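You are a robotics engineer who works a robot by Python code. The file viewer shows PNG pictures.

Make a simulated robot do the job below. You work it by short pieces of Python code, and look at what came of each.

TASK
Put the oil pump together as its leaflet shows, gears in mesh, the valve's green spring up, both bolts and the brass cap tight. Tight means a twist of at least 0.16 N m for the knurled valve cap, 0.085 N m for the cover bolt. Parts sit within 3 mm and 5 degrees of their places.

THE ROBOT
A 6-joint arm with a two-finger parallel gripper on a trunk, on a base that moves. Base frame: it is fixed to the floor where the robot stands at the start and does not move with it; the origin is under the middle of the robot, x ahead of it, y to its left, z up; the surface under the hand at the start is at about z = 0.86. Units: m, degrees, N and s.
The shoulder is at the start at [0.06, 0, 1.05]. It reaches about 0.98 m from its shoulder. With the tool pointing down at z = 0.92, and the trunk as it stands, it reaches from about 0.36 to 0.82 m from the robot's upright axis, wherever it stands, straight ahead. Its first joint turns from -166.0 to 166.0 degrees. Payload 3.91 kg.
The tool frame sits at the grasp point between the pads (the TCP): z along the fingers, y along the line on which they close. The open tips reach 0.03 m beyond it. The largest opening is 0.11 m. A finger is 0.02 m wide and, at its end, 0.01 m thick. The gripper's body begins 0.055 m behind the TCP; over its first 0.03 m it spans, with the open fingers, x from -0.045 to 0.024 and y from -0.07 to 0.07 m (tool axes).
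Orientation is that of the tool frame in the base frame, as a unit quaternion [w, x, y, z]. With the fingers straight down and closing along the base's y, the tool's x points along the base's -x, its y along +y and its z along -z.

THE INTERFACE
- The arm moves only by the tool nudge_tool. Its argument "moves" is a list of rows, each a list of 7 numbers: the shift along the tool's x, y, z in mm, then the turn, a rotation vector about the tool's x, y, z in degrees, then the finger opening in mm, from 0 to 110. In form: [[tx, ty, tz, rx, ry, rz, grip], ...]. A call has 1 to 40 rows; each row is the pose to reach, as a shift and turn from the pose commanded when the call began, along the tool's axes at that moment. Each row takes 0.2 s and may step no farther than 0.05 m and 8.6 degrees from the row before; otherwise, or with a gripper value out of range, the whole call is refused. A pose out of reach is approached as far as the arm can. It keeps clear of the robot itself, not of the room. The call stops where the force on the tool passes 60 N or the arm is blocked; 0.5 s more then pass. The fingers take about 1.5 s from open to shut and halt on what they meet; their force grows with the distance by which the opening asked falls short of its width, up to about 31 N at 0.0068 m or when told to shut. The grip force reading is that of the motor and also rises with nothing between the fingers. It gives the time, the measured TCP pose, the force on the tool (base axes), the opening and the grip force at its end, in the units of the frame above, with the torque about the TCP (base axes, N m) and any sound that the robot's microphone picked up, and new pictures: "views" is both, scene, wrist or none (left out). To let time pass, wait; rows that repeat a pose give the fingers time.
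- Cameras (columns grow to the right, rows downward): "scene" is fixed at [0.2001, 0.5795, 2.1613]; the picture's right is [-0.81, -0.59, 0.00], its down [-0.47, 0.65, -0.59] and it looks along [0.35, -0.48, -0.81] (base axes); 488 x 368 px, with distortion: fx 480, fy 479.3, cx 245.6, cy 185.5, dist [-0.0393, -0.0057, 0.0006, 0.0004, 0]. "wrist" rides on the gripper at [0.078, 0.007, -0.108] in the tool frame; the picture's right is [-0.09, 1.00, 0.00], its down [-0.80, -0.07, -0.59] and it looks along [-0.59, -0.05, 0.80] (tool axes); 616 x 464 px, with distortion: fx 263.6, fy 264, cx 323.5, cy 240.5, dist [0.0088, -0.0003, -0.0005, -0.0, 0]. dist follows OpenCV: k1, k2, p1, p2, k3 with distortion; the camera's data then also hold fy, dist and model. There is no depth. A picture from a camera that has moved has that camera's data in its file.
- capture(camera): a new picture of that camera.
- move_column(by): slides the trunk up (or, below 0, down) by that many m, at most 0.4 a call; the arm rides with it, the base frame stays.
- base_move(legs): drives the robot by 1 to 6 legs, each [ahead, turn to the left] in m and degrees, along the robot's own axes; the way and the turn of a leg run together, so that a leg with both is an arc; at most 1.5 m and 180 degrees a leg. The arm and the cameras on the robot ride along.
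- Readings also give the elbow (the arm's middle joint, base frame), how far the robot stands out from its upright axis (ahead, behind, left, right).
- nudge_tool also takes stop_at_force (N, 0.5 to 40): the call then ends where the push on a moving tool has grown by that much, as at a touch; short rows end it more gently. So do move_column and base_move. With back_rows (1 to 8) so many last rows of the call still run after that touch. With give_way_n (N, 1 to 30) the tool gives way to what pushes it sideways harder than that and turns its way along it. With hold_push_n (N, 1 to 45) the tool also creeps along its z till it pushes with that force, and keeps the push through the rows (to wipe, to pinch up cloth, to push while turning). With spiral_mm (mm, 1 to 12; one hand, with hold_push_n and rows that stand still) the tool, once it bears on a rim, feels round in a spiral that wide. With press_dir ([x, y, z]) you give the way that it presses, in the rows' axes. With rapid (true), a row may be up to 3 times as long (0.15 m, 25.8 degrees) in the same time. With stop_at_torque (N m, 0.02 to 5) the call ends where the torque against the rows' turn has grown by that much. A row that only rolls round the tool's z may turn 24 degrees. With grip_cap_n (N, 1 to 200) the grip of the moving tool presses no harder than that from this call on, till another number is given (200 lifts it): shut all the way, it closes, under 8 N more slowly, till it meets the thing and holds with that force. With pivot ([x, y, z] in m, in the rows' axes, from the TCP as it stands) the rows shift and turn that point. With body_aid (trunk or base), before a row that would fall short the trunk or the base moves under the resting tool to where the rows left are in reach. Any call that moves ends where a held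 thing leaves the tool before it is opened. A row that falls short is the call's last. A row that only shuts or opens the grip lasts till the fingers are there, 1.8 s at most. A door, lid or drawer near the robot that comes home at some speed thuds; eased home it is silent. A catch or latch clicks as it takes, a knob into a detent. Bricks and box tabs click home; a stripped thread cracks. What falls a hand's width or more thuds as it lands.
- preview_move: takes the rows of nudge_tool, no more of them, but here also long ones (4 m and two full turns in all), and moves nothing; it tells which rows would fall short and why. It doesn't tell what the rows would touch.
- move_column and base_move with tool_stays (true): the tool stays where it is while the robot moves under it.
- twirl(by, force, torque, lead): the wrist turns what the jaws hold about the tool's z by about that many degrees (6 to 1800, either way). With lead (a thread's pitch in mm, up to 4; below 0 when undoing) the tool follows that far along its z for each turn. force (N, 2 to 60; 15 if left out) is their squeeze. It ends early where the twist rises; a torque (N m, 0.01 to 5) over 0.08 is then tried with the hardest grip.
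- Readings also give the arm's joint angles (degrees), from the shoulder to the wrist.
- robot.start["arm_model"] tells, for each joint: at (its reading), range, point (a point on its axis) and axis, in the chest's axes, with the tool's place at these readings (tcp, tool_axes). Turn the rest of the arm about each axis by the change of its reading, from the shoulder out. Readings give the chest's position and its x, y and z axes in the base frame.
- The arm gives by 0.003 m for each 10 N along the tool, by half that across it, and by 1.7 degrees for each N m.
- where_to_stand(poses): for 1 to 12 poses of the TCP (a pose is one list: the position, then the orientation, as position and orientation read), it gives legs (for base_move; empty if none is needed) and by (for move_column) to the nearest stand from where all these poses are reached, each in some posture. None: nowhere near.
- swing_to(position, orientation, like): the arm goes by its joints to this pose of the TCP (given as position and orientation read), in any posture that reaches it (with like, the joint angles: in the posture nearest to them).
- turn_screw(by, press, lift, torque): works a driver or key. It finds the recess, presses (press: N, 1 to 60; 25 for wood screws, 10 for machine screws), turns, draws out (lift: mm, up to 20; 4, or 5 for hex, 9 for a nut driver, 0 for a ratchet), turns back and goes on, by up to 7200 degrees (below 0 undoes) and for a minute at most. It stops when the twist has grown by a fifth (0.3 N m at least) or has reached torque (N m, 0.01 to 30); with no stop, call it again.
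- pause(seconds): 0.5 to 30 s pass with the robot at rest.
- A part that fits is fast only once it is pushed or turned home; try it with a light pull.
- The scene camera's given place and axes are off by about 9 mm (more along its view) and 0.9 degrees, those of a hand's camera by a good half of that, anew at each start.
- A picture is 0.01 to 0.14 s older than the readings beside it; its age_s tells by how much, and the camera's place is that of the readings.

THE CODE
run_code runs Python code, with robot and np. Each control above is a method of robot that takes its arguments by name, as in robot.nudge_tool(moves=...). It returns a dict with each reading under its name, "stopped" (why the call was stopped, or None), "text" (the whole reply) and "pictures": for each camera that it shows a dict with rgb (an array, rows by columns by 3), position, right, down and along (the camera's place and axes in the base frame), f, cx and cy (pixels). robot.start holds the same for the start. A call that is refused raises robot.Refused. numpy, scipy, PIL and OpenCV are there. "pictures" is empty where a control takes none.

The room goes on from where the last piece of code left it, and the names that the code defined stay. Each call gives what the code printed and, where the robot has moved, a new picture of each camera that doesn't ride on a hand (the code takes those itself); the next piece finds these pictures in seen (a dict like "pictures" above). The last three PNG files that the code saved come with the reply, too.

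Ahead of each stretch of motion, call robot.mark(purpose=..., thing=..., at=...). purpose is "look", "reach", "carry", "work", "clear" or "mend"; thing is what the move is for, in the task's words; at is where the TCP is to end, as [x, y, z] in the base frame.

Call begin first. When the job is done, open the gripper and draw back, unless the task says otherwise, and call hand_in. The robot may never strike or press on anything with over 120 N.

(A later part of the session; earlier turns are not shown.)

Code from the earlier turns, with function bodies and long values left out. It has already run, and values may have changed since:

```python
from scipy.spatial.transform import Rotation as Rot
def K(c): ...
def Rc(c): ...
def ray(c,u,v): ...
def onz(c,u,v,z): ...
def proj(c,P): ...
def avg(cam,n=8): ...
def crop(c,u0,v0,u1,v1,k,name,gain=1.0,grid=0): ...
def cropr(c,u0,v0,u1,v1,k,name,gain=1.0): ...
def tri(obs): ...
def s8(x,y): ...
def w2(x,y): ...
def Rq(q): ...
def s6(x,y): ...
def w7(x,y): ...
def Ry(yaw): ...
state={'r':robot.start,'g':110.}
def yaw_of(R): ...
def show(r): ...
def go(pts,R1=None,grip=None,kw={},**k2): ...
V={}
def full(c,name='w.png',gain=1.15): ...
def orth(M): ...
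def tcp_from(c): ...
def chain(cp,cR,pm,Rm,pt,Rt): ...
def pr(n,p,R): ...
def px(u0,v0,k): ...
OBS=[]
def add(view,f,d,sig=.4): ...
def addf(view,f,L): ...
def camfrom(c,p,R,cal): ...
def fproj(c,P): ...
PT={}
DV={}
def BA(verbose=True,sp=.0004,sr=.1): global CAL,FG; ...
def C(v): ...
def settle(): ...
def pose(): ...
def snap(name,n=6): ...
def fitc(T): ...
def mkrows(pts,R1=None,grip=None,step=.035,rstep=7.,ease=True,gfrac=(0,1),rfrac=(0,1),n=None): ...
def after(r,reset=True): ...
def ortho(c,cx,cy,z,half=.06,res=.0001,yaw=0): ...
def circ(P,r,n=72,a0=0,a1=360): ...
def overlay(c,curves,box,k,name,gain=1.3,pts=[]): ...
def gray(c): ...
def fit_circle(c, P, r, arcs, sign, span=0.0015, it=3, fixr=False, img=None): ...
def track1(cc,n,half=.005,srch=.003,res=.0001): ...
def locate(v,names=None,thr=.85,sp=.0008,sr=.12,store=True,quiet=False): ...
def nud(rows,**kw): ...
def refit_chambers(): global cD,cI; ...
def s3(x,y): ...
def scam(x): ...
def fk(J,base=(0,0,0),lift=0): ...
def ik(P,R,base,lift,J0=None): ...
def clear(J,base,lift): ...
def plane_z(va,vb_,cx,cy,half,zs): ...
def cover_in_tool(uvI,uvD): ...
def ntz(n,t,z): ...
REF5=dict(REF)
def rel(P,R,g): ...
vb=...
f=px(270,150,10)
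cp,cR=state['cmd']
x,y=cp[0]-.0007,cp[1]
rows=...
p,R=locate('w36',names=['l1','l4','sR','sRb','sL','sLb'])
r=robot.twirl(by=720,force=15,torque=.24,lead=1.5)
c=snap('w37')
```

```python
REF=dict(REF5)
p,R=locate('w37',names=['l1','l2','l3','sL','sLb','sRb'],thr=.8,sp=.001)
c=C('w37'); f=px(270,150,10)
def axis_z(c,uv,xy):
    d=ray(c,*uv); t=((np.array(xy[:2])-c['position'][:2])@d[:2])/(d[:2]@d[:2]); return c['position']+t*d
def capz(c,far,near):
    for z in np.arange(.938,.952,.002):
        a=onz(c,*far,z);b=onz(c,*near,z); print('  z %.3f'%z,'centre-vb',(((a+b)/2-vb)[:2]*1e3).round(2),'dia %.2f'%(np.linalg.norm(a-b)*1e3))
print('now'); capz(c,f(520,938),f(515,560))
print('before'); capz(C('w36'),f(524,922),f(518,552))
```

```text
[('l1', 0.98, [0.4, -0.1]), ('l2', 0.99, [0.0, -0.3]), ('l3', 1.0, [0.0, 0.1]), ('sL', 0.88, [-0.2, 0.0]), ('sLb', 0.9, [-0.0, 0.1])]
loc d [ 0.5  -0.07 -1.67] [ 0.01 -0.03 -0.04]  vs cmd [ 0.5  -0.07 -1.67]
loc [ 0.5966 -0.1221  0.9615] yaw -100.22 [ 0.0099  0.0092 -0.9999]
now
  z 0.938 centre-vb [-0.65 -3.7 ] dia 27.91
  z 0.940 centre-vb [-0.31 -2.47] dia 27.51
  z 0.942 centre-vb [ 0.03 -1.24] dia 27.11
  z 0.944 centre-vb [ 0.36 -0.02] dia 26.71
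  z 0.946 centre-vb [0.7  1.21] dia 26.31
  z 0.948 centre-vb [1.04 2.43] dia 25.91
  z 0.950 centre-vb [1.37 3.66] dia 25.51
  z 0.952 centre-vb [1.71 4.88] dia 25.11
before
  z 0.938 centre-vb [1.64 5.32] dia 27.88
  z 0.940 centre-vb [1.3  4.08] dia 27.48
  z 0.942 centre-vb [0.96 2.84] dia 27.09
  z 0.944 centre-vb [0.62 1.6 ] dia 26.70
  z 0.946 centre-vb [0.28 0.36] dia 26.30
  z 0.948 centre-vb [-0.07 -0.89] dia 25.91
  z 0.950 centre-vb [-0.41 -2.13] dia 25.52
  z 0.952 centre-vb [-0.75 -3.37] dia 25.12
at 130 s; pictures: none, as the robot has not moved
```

```python
r=robot.twirl(by=900,force=15,torque=.24,lead=1.5); after(r); state['g']=r['gripper_width']*1000
print(r['joint angles'])
c=snap('w38'); full(c); cropr(c,270,150,370,260,10,'b.png',1.3)
```

```text
t 174.4 p [ 0.5949 -0.123   0.9581] yaw -93.40 z [ 0.0072  0.004  -1.    ] F [0.7, 0.2, 0.0] M [0.0, -0.01, 0.01] w 0.0426 gf 0.1 stop the twist at the wrist rose to the torque asked for
   rest [ 0.597  -0.1228  0.9587] yaw -93.42 [ 0.0064  0.0074 -1.    ]
    ['mean force: [0.01, 0.01, 0.18]', 'fingers rolled: 530.0', 'strokes: 6', 'stopped: the twist at the wrist rose to the torque asked for']
[50.4, 27.8, 0.0, 142.1, 2.8, 9.9, 58.2]
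at 174 s; pictures: scene, w.png, b.png
```

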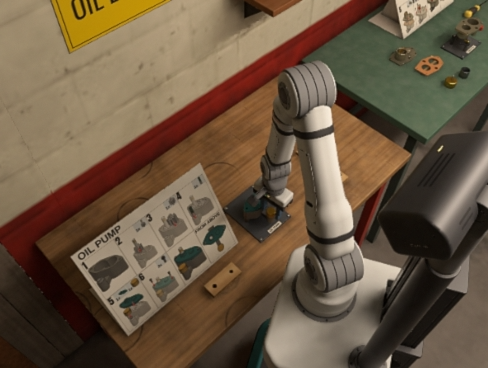

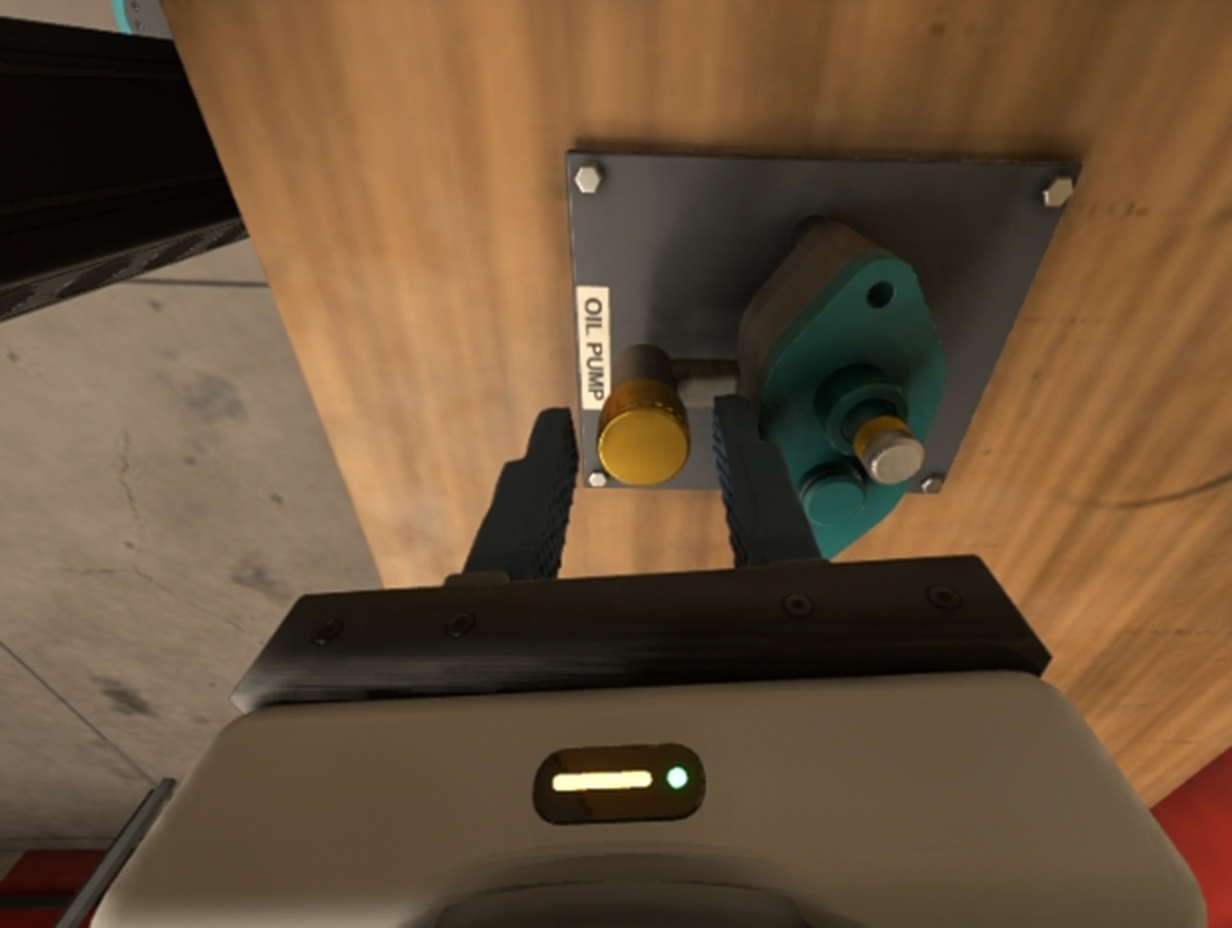

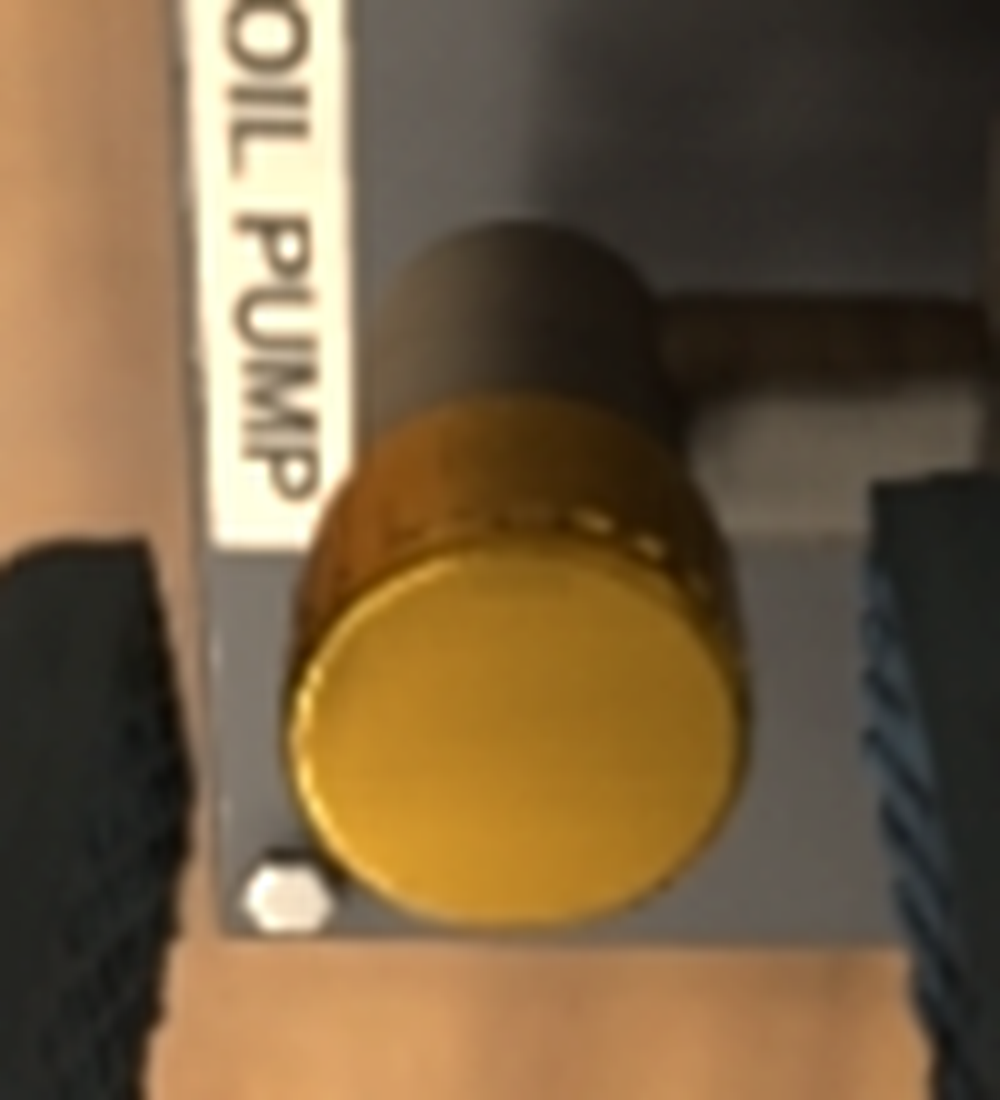

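```python
p,R=locate('w38',names=['l1','l2','l3','l4','sL','sLb','sRb','sR'],thr=.8,sp=.001)
capz(C('w38'),f(520,930),f(515,550))
cropr(V['w37'],400,110,460,160,16,'a.png',2.0); cropr(V['w38'],410,120,470,170,16,'b.png',2.0); cropr(V['w35'],185,115,275,285,8,'c.png',1.5)
```

```text
[('l1', 1.0, [-0.1, -0.0]), ('l2', 0.99, [-0.1, -0.2]), ('l3', 1.0, [0.0, 0.2]), ('l4', 0.95, [3.5, -0.1]), ('sL', 0.91, [-0.4, -0.1]), ('sLb', 0.91, [-0.0, 0.1]), ('sR', 0.97, [0.1, -0.0])]
loc d [-0.19 -0.29 -0.16] [ 0.01 -0.01  0.05]  vs cmd [-0.19 -0.29 -0.16]
loc [ 0.5968 -0.123   0.9586] yaw -93.37 [ 0.0064  0.0076 -1.    ]
  z 0.938 centre-vb [ 0.3  -2.24] dia 27.39
  z 0.940 centre-vb [ 0.49 -0.98] dia 26.99
  z 0.942 centre-vb [0.68 0.27] dia 26.58
  z 0.944 centre-vb [0.87 1.53] dia 26.18
  z 0.946 centre-vb [1.07 2.79] dia 25.78
  z 0.948 centre-vb [1.26 4.04] dia 25.38
  z 0.950 centre-vb [1.45 5.3 ] dia 24.98
  z 0.952 centre-vb [1.64 6.55] dia 24.58
at 174 s; pictures: a.png, b.png, c.png
```

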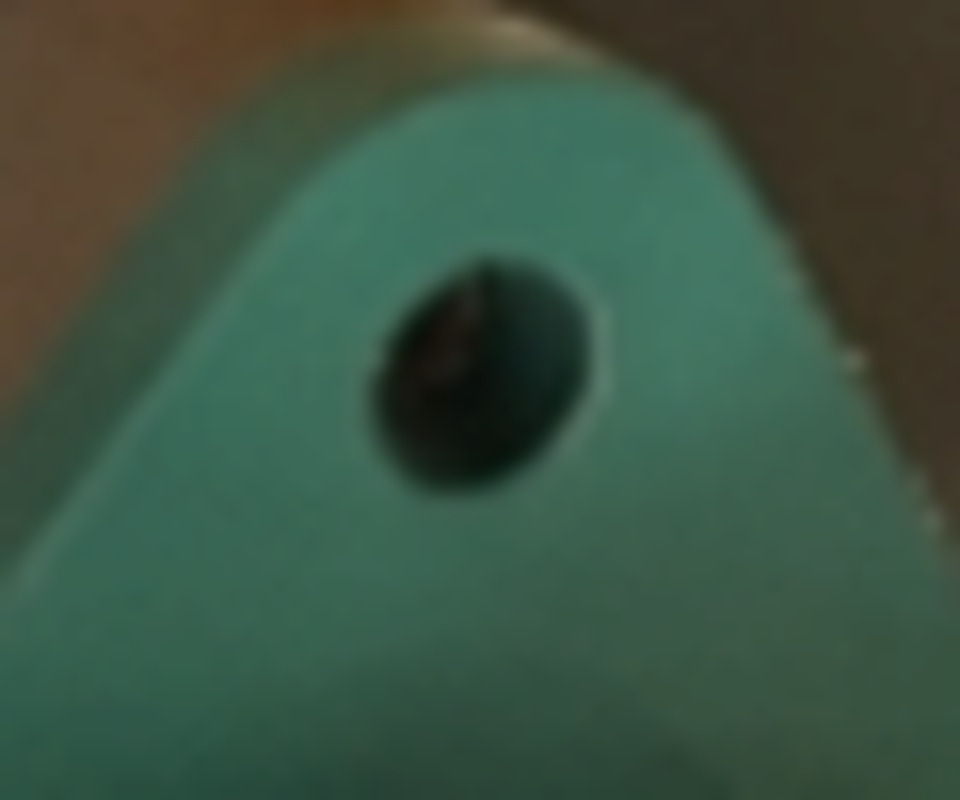

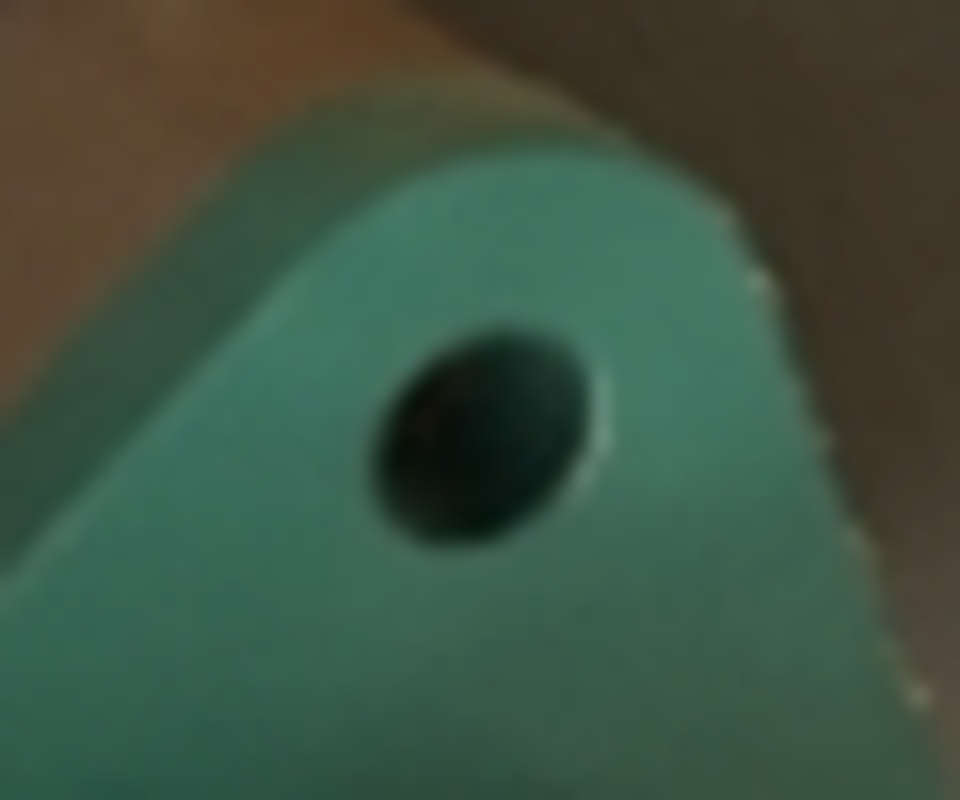

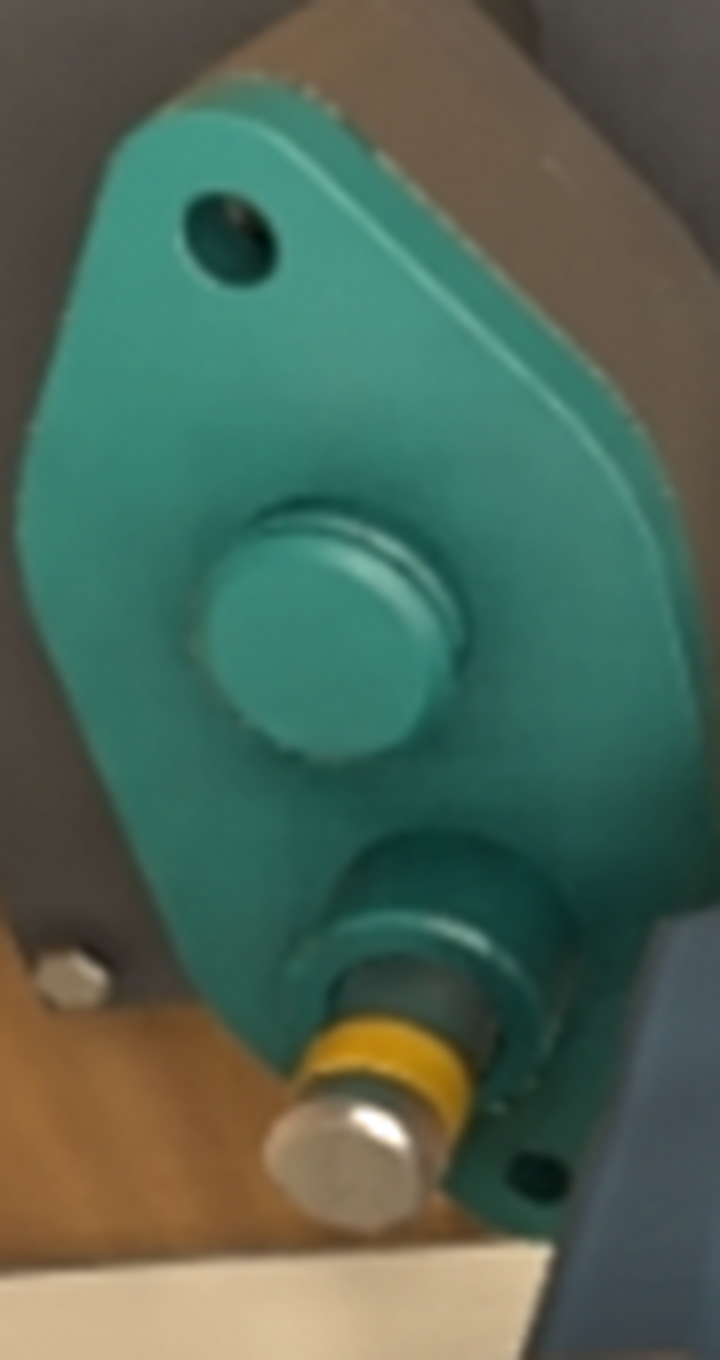

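```python
OBS[:]=[o for o in OBS if not(o[0]=='w38' and o[1]=='l4')]
add('w37',px(400,110,16),dict(kL=(481,376)),.3); add('w38',px(410,120,16),dict(kL=(483,438)),.3); add('w35',px(185,115,8),dict(kR=(230,240),kL=(538,1177)),.4)
add('w37',px(0,0,2),dict(kR=(824.5,534.5)),.5)
add('w31',px(260,100,7),dict(kR=(384,343)),.3)
BA(False,sp=.0008,sr=.12)
for n in ('kL','kR','hL','hR','vb','bolt1','bolt2'): print(n,PT[n].round(4))
b1=PT['bolt1'].copy()
state['cmd']=(np.array([.5963,-.1226,.9585]),state['pose'][1])
robot.mark(purpose='clear',thing='brass cap',at=[.596,-.123,.985])
robot.mark(purpose='reach',thing='cover bolt',at=[b1[0],b1[1],.914])
cp,cR=state['cmd']
r=go([[cp[0],cp[1],.982],[cp[0]-.004,cp[1]-.02,.998],[.535,-.32,.975],[b1[0],b1[1],.94]],Ry(-99.6),22,step=.03,gfrac=(.3,.9))
c=snap('w39'); full(c); cropr(c,280,150,360,240,12,'a.png',1.5)
```

```text
cal mm [ 8.05  1.69 -7.33] +- [0.33 0.21 1.08] deg [ 0.01  0.2  -0.23] +- [0.05 0.07 0.07] fg [ 9.54  0.92 30.26] cost 81.21500031897104 793
big [('w2', 'sL', [1.0, -0.2]), ('w2', 'f1-1', [1.1, -0.5]), ('w2', 'f-1-1', [0.8, -1.0])]
kL [ 0.6634 -0.0878  0.9371]
kR [ 0.648  -0.1768  0.9375]
hL [ 0.6631 -0.0884  0.9278]
hR [ 0.648  -0.1771  0.9277]
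vb [ 0.5963 -0.1224  0.9262]
bolt1 [ 0.5145 -0.3619  0.8909]
bolt2 [ 0.5069 -0.4066  0.8881]
t 177.9 p [ 0.5138 -0.3629  0.9399] yaw -99.24 z [ 0.0046  0.0039 -1.    ] F [-1.4, -0.5, 0.7] M [0.03, 0.01, 0.01] w 0.0218 gf 0.1 stop None
   rest [ 0.5141 -0.3623  0.9407] yaw -99.24 [ 0.0035  0.0049 -1.    ]
   cmd [ 0.5145 -0.3619  0.94  ] err mm [-0.4 -0.4  0.7] deg [ 0.28 -0.2   0.36] J [83.2, 38.7, 0.0, 119.2, 0.8, 22.1, 33.4]
at 178 s; pictures: scene, w.png, a.png
```

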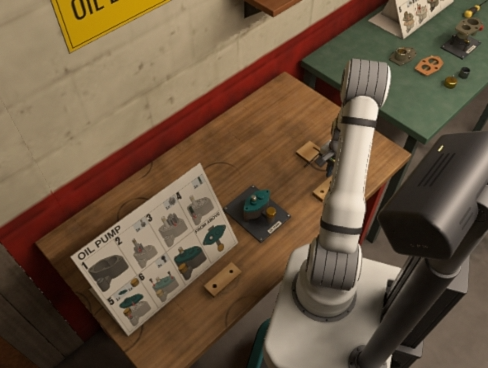

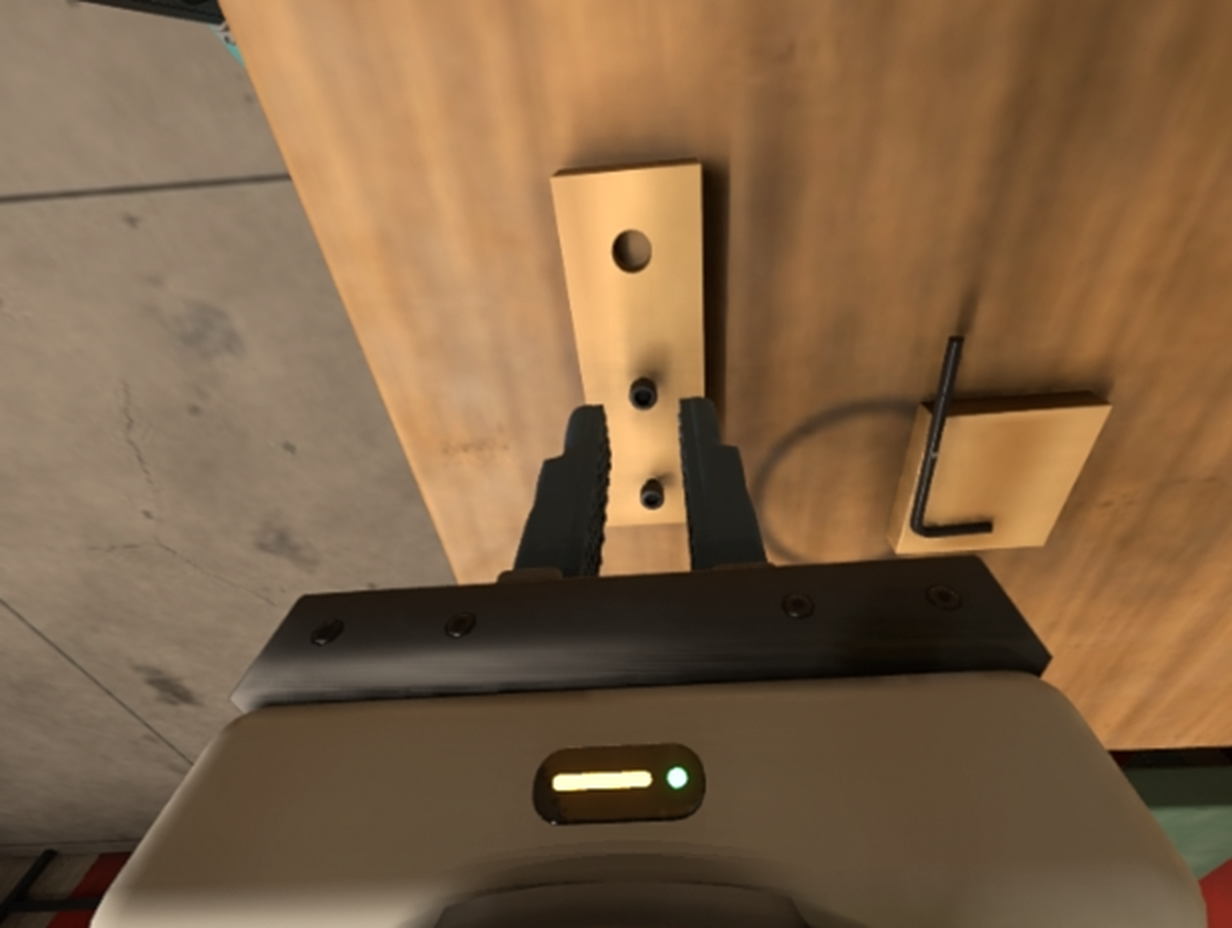

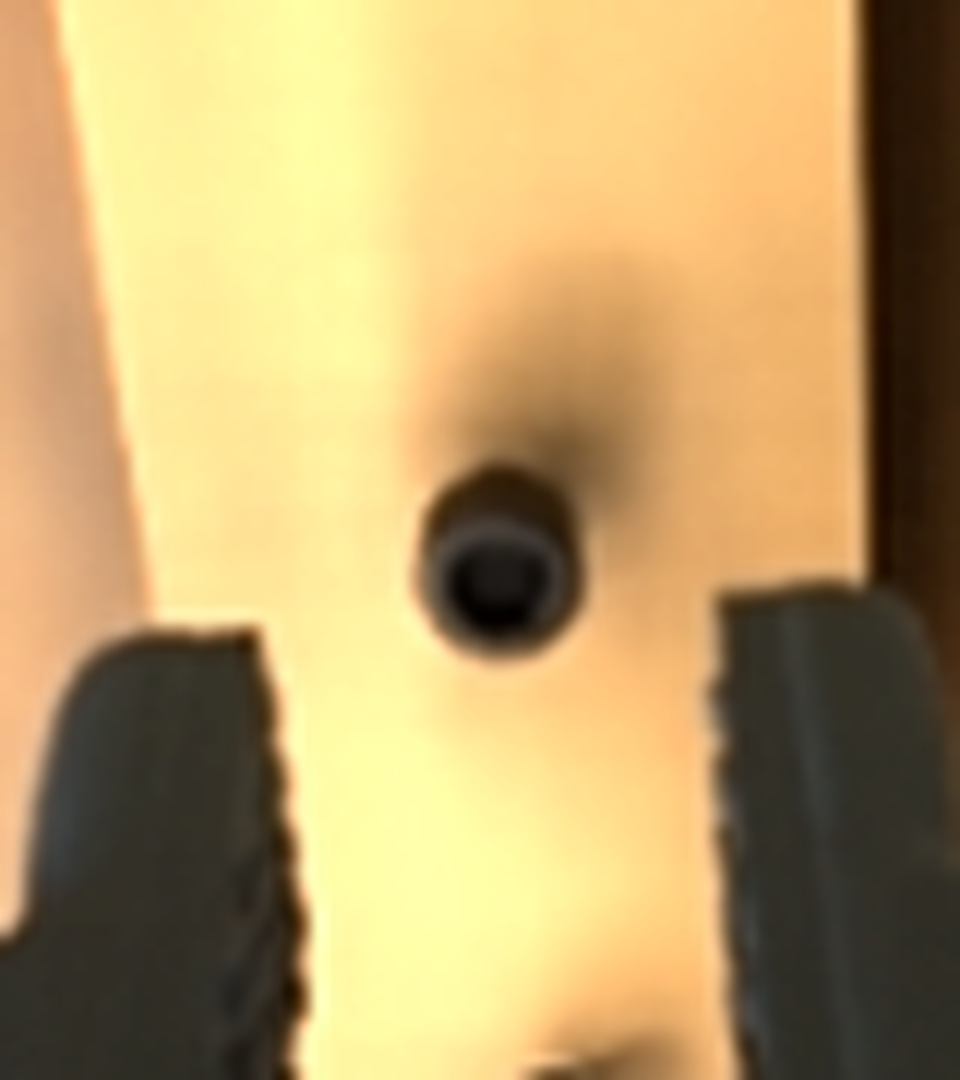

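```python
add('w39',px(280,150,12),dict(bolt1=(500,586)),.3); add('w39',px(0,0,2),dict(bolt2=(652,498),r2=(551,177),r3=(701,163),k3=(1044,545),k2=(1111,405)),.6)
BA(False,sp=.0008,sr=.12)
for n in ('bolt1','bolt2','r2','r3'): print(n,PT[n].round(4))
print(V['w39']['p']+DV['w39'][:3])
b1=PT['bolt1'].copy(); b2=PT['bolt2'].copy()
cs=[circ(b1,.0047),circ(b1-[0,0,.006],.005),circ(b2,.0047),circ(b2-[0,0,.006],.005)]
overlay(C('w39'),cs,(305,180,345,262),16,'a.png',1.5)
mid=(PT['kL']+PT['kR'])/2; axp=PT['hL']-PT['hR']; axp[2]=0; axp/=np.linalg.norm(axp)
bI=mid-.0157*axp; bD=mid+.0157*axp
cs=[circ(bI+[0,0,.005],.0095),circ(bI,.0095),circ(bD+[0,0,.012],.0105),circ(bD,.0105)]
overlay(C('w35'),cs,(195,165,275,275),11,'b.png',1.5)
overlay(C('w38'),cs,(390,170,470,275),11,'c.png',2.0)
```

```text
cal mm [ 7.98  1.71 -7.24] +- [0.32 0.19 1.07] deg [ 0.01  0.2  -0.21] +- [0.05 0.07 0.07] fg [ 9.53  0.9  30.26] cost 83.0881587443693 811
big [('w2', 'sL', [1.0, -0.1]), ('w2', 'f1-1', [1.1, -0.5]), ('w2', 'f-1-1', [0.8, -1.0])]
bolt1 [ 0.5145 -0.3618  0.8907]
bolt2 [ 0.5067 -0.4065  0.889 ]
r2 [ 0.5047 -0.2922  0.8785]
r3 [ 0.5476 -0.2993  0.8797]
[ 0.51431369 -0.36286189  0.94056614]
at 178 s; pictures: a.png, b.png, c.png
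```

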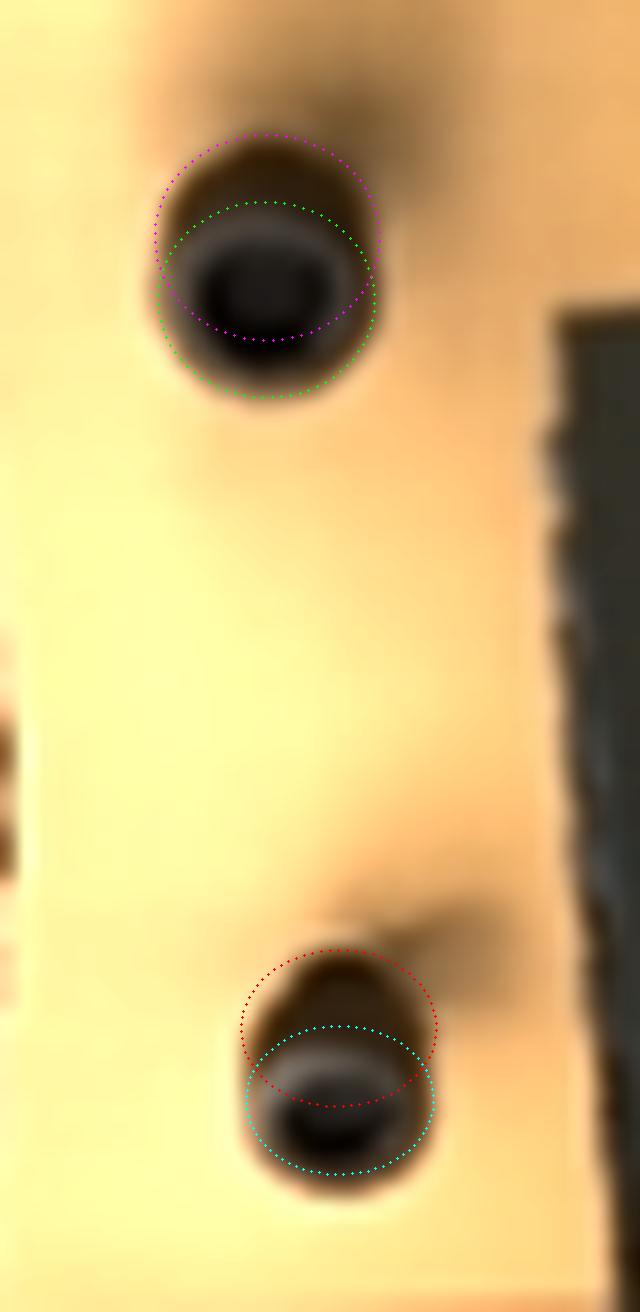

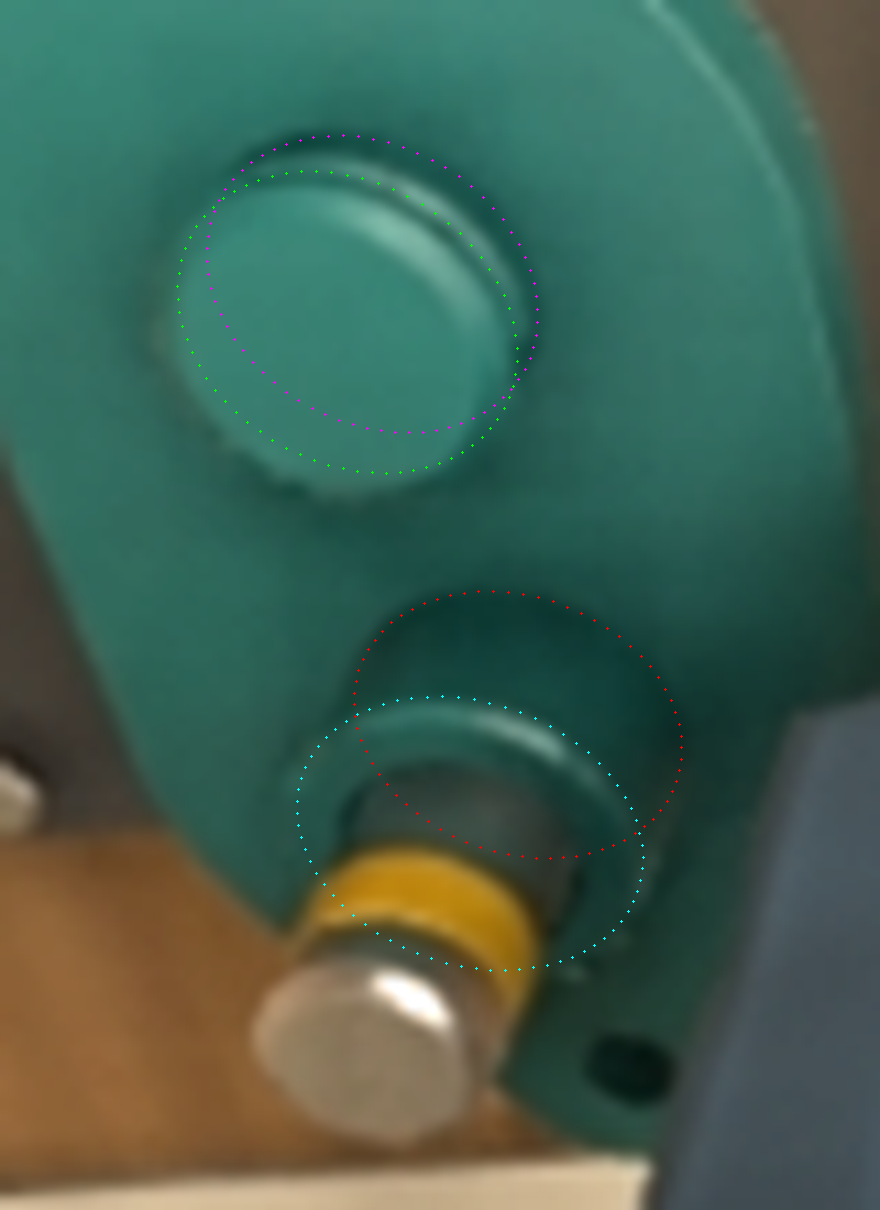

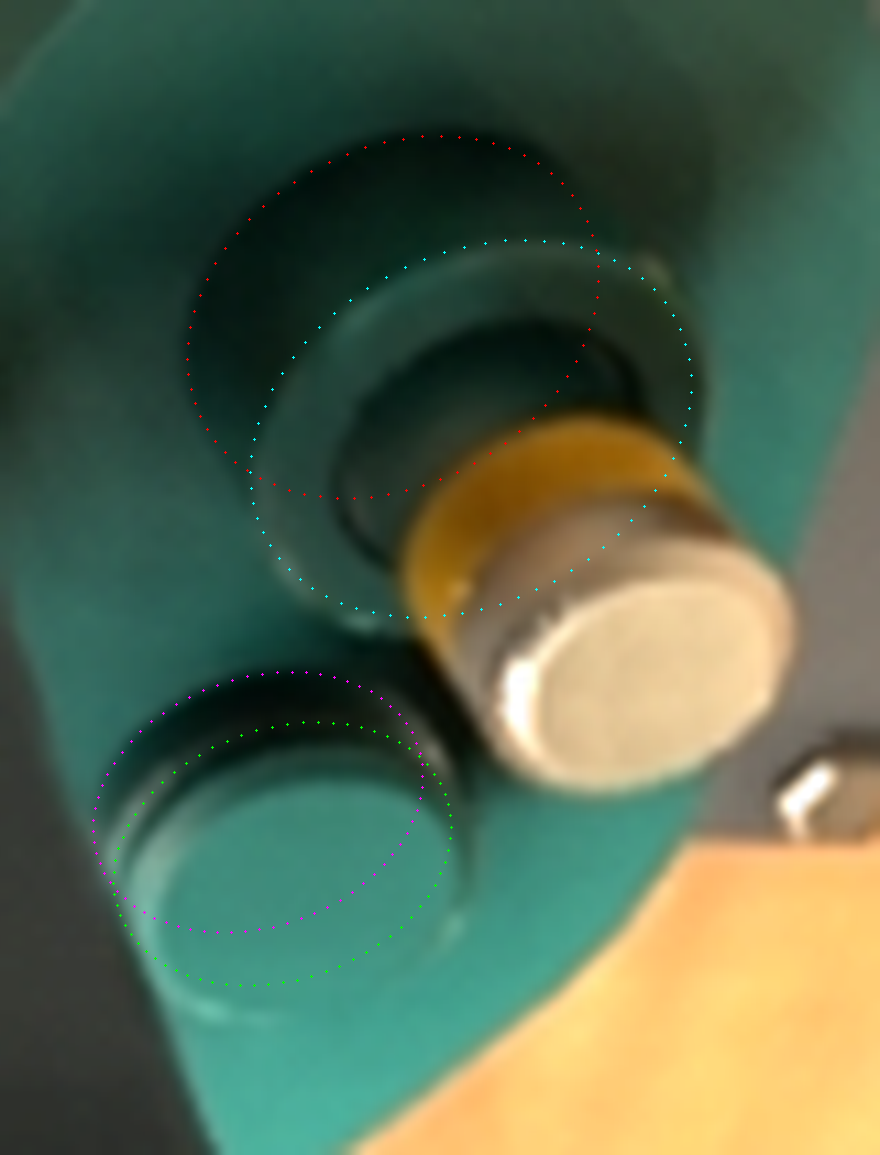

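```python
r=go([[b1[0],b1[1]+.0003,.914]],Ry(-99.6),16,step=.009)
c=snap('w40'); cropr(c,295,185,350,240,18,'a.png',1.8)
add('w40',px(0,0,1),{})
full(c)
```

```text
t 179.1 p [ 0.5149 -0.3628  0.9136] yaw -99.24 z [ 0.0046  0.0039 -1.    ] F [0.4, 0.2, 0.0] M [-0.01, 0.0, -0.03] w 0.0167 gf 0.1 stop None
   rest [ 0.5151 -0.3618  0.9148] yaw -99.24 [ 0.0049  0.0038 -1.    ]
   cmd [ 0.5145 -0.3615  0.914 ] err mm [ 0.6 -0.3  0.8] deg [ 0.22 -0.28  0.36] J [83.1, 42.1, 0.0, 118.7, 0.8, 19.3, 33.4]
at 179 s; pictures: scene, a.png, w.png
```

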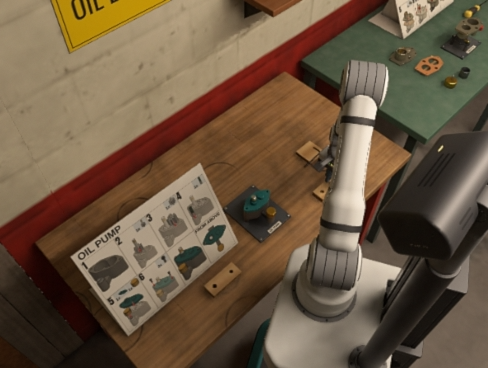

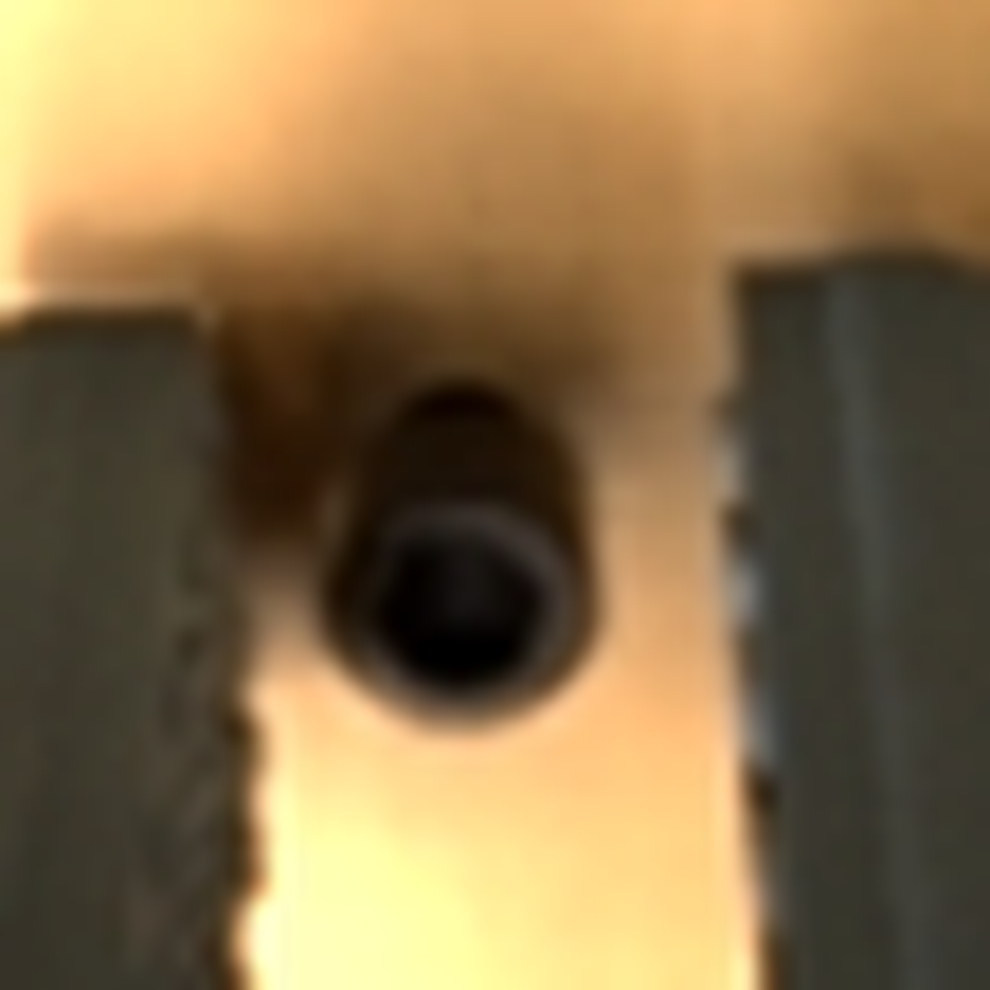

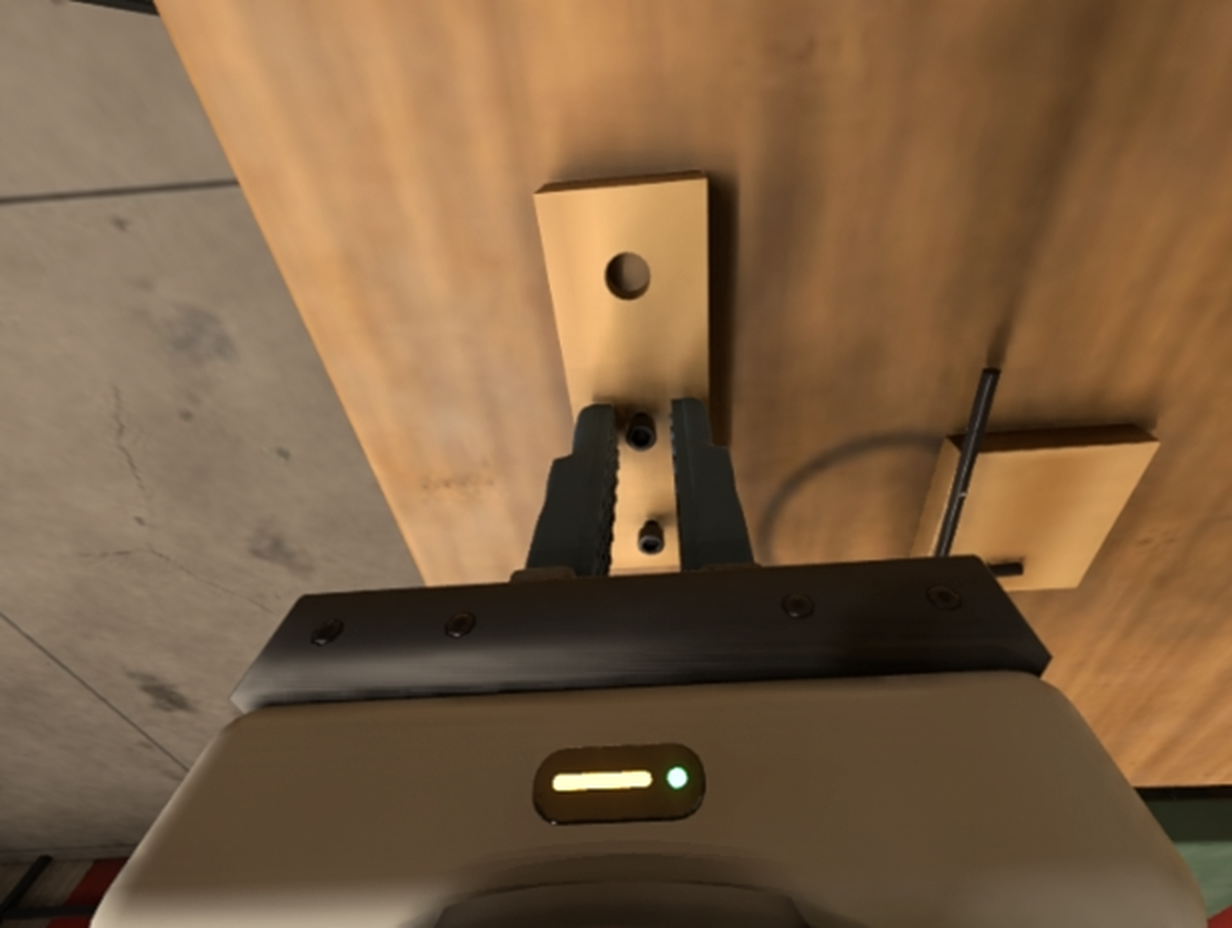

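```python
add('w40',px(295,185,18),dict(bolt1=(462,614)),.3); add('w40',px(0,0,2),dict(bolt2=(651,542),r2=(534,193),r3=(708,177),k2=(1159,440)),.6)
OBS[:]=[o for o in OBS if not(o[0]=='w39' and o[1]=='bolt2')]; add('w39',px(305,180,16),dict(bolt2=(338,1116)),.3)
BA(False,sp=.0008,sr=.12)
p=V['w40']['p']+DV['w40'][:3]; R=Rot.from_rotvec(DV['w40'][3:]).as_matrix()@V['w40']['R']
bt=R.T@(PT['bolt1']-p); print(p,PT['bolt1'],PT['bolt2'],'in tool',(bt*1e3).round(2))
dx,dy=np.clip(bt[:2]*1e3,-1.5,1.5)
r=nud([[dx,dy,0,0,0,0,13],[dx,dy,0,0,0,0,0]])
c=snap('w41'); cropr(c,295,185,350,240,18,'a.png',2.2)
```

```text
cal mm [ 7.93  1.68 -7.19] +- [0.31 0.19 1.07] deg [-0.    0.2  -0.21] +- [0.05 0.07 0.06] fg [ 9.53  0.88 30.26] cost 85.99991309499438 827
big [('w2', 'sL', [1.0, -0.1]), ('w2', 'f1-1', [1.1, -0.5]), ('w2', 'f-1-1', [0.8, -1.0])]
[ 0.51504568 -0.36209349  0.91504794] [ 0.51450976 -0.36173583  0.89063612] [ 0.50662766 -0.40643842  0.88937325] in tool [ 0.17 -0.71 24.41]
t 179.9 p [ 0.5142 -0.3615  0.9162] yaw -99.24 z [ 7.2e-03  8.0e-04 -1.0e+00] F [0.6, -1.9, 0.4] M [-0.06, 0.02, 0.03] w 0.0089 gf 31.1 stop None
   rest [ 0.5168 -0.3631  0.9154] yaw -99.19 [ 0.0056  0.0027 -1.    ]
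   cmd [ 0.5138 -0.3612  0.914 ] err mm [ 3.  -1.9  1.4] deg [ 0.15 -0.32  0.41] J [83.1, 41.9, 0.0, 118.8, 0.9, 19.2, 33.4]
at 180 s; pictures: scene, a.png
```

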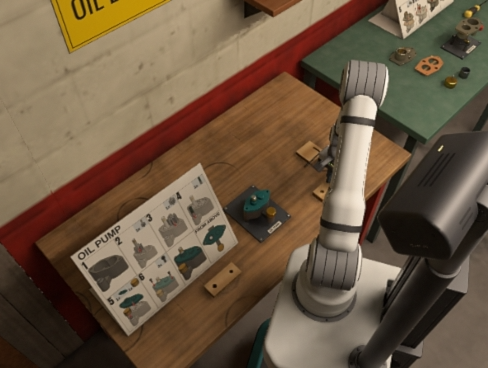

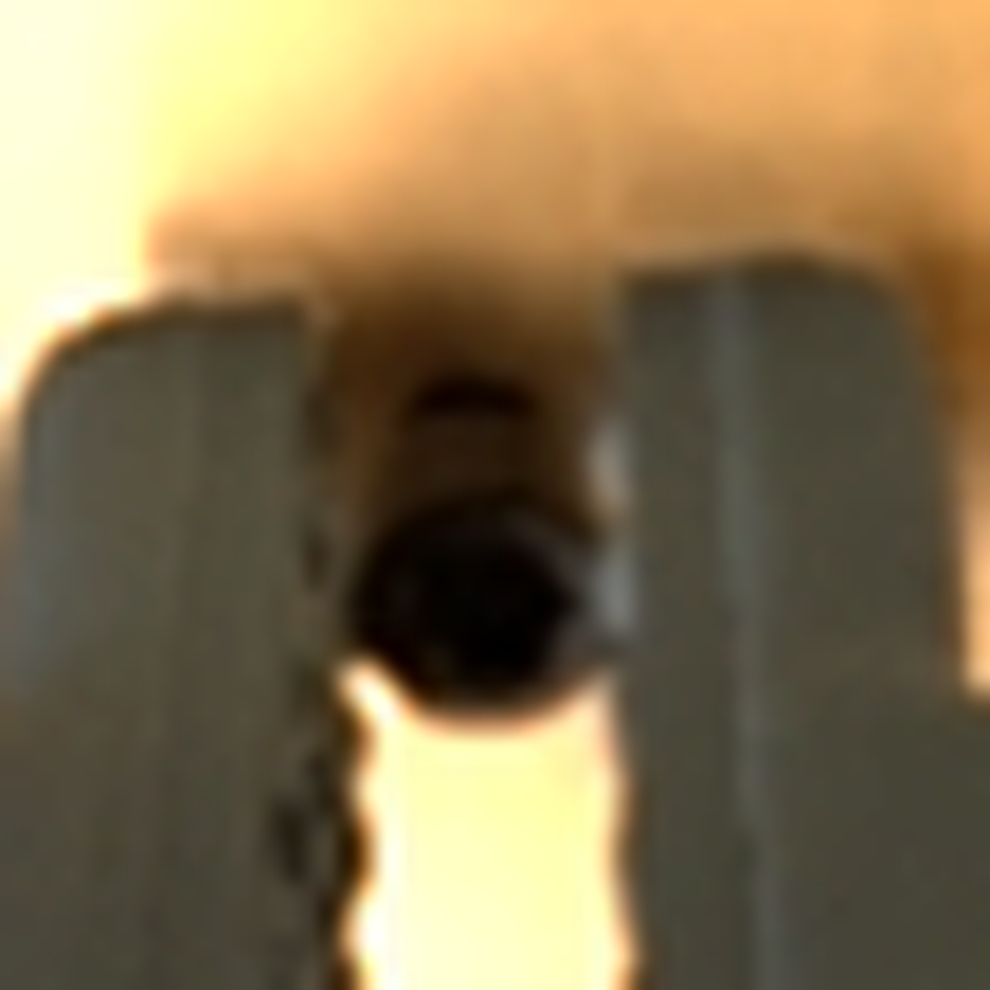

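```python
kR=PT['kR'].copy(); hR=PT['hR'].copy(); tR=(kR+hR)/2; print(kR,hR)
robot.mark(purpose='carry',thing='cover bolt',at=[tR[0],tR[1],.973])
cp,cR=state['cmd']
r=go([[cp[0]+.0004,cp[1]-.0003,.94],[cp[0]+.006,cp[1]+.008,.97],[.59,-.26,1.005],[tR[0]-.004,tR[1]-.006,1.005],[tR[0],tR[1],.996]],Ry(-99.6),0,step=.03)
c=snap('w42'); full(c)
REFC=dict(REF5); REFC.update(l1='w38',l2='w38',l3='w38',sL='w38',sLb='w38',sR='w38',kL='w37')
REF=REFC
p,R=locate('w42',names=['l1','l2','l3','l4','sL','sLb','sR','sRb','kL'],sp=.001); cropr(c,290,160,355,240,14,'a.png',1.8)
```

```text
[ 0.64800406 -0.17668373  0.93738806] [ 0.64798923 -0.17701805  0.92763564]
t 183.0 p [ 0.6455 -0.177   0.9958] yaw -99.33 z [ 0.0041 -0.0018 -1.    ] F [0.7, 0.0, 0.4] M [0.01, 0.0, 0.01] w 0.0089 gf 31.4 stop None
   rest [ 0.6471 -0.1765  0.9969] yaw -99.27 [ 0.0023 -0.0011 -1.    ]
   cmd [ 0.648  -0.1769  0.996 ] err mm [-0.9  0.4  0.9] deg [-0.06 -0.13  0.33] J [52.8, 26.6, 0.0, 130.2, 0.0, 23.1, 64.4]
[('l2', 0.98, [0.0, -0.2]), ('l3', 1.0, [-0.2, -0.2]), ('sL', 0.96, [-0.2, 0.4]), ('sR', 0.97, [0.1, -0.1]), ('sRb', 0.9, [0.1, -0.1]), ('kL', 0.97, [0.1, 0.1])]
loc d [ 0.21  0.34 -0.47] [0.12 0.03 0.03]  vs cmd [-0.73  0.7   0.42]
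loc [ 0.6473 -0.1761  0.9964] yaw -99.24 [ 0.0018  0.001  -1.    ]
at 183 s; pictures: scene, w.png, a.png
```

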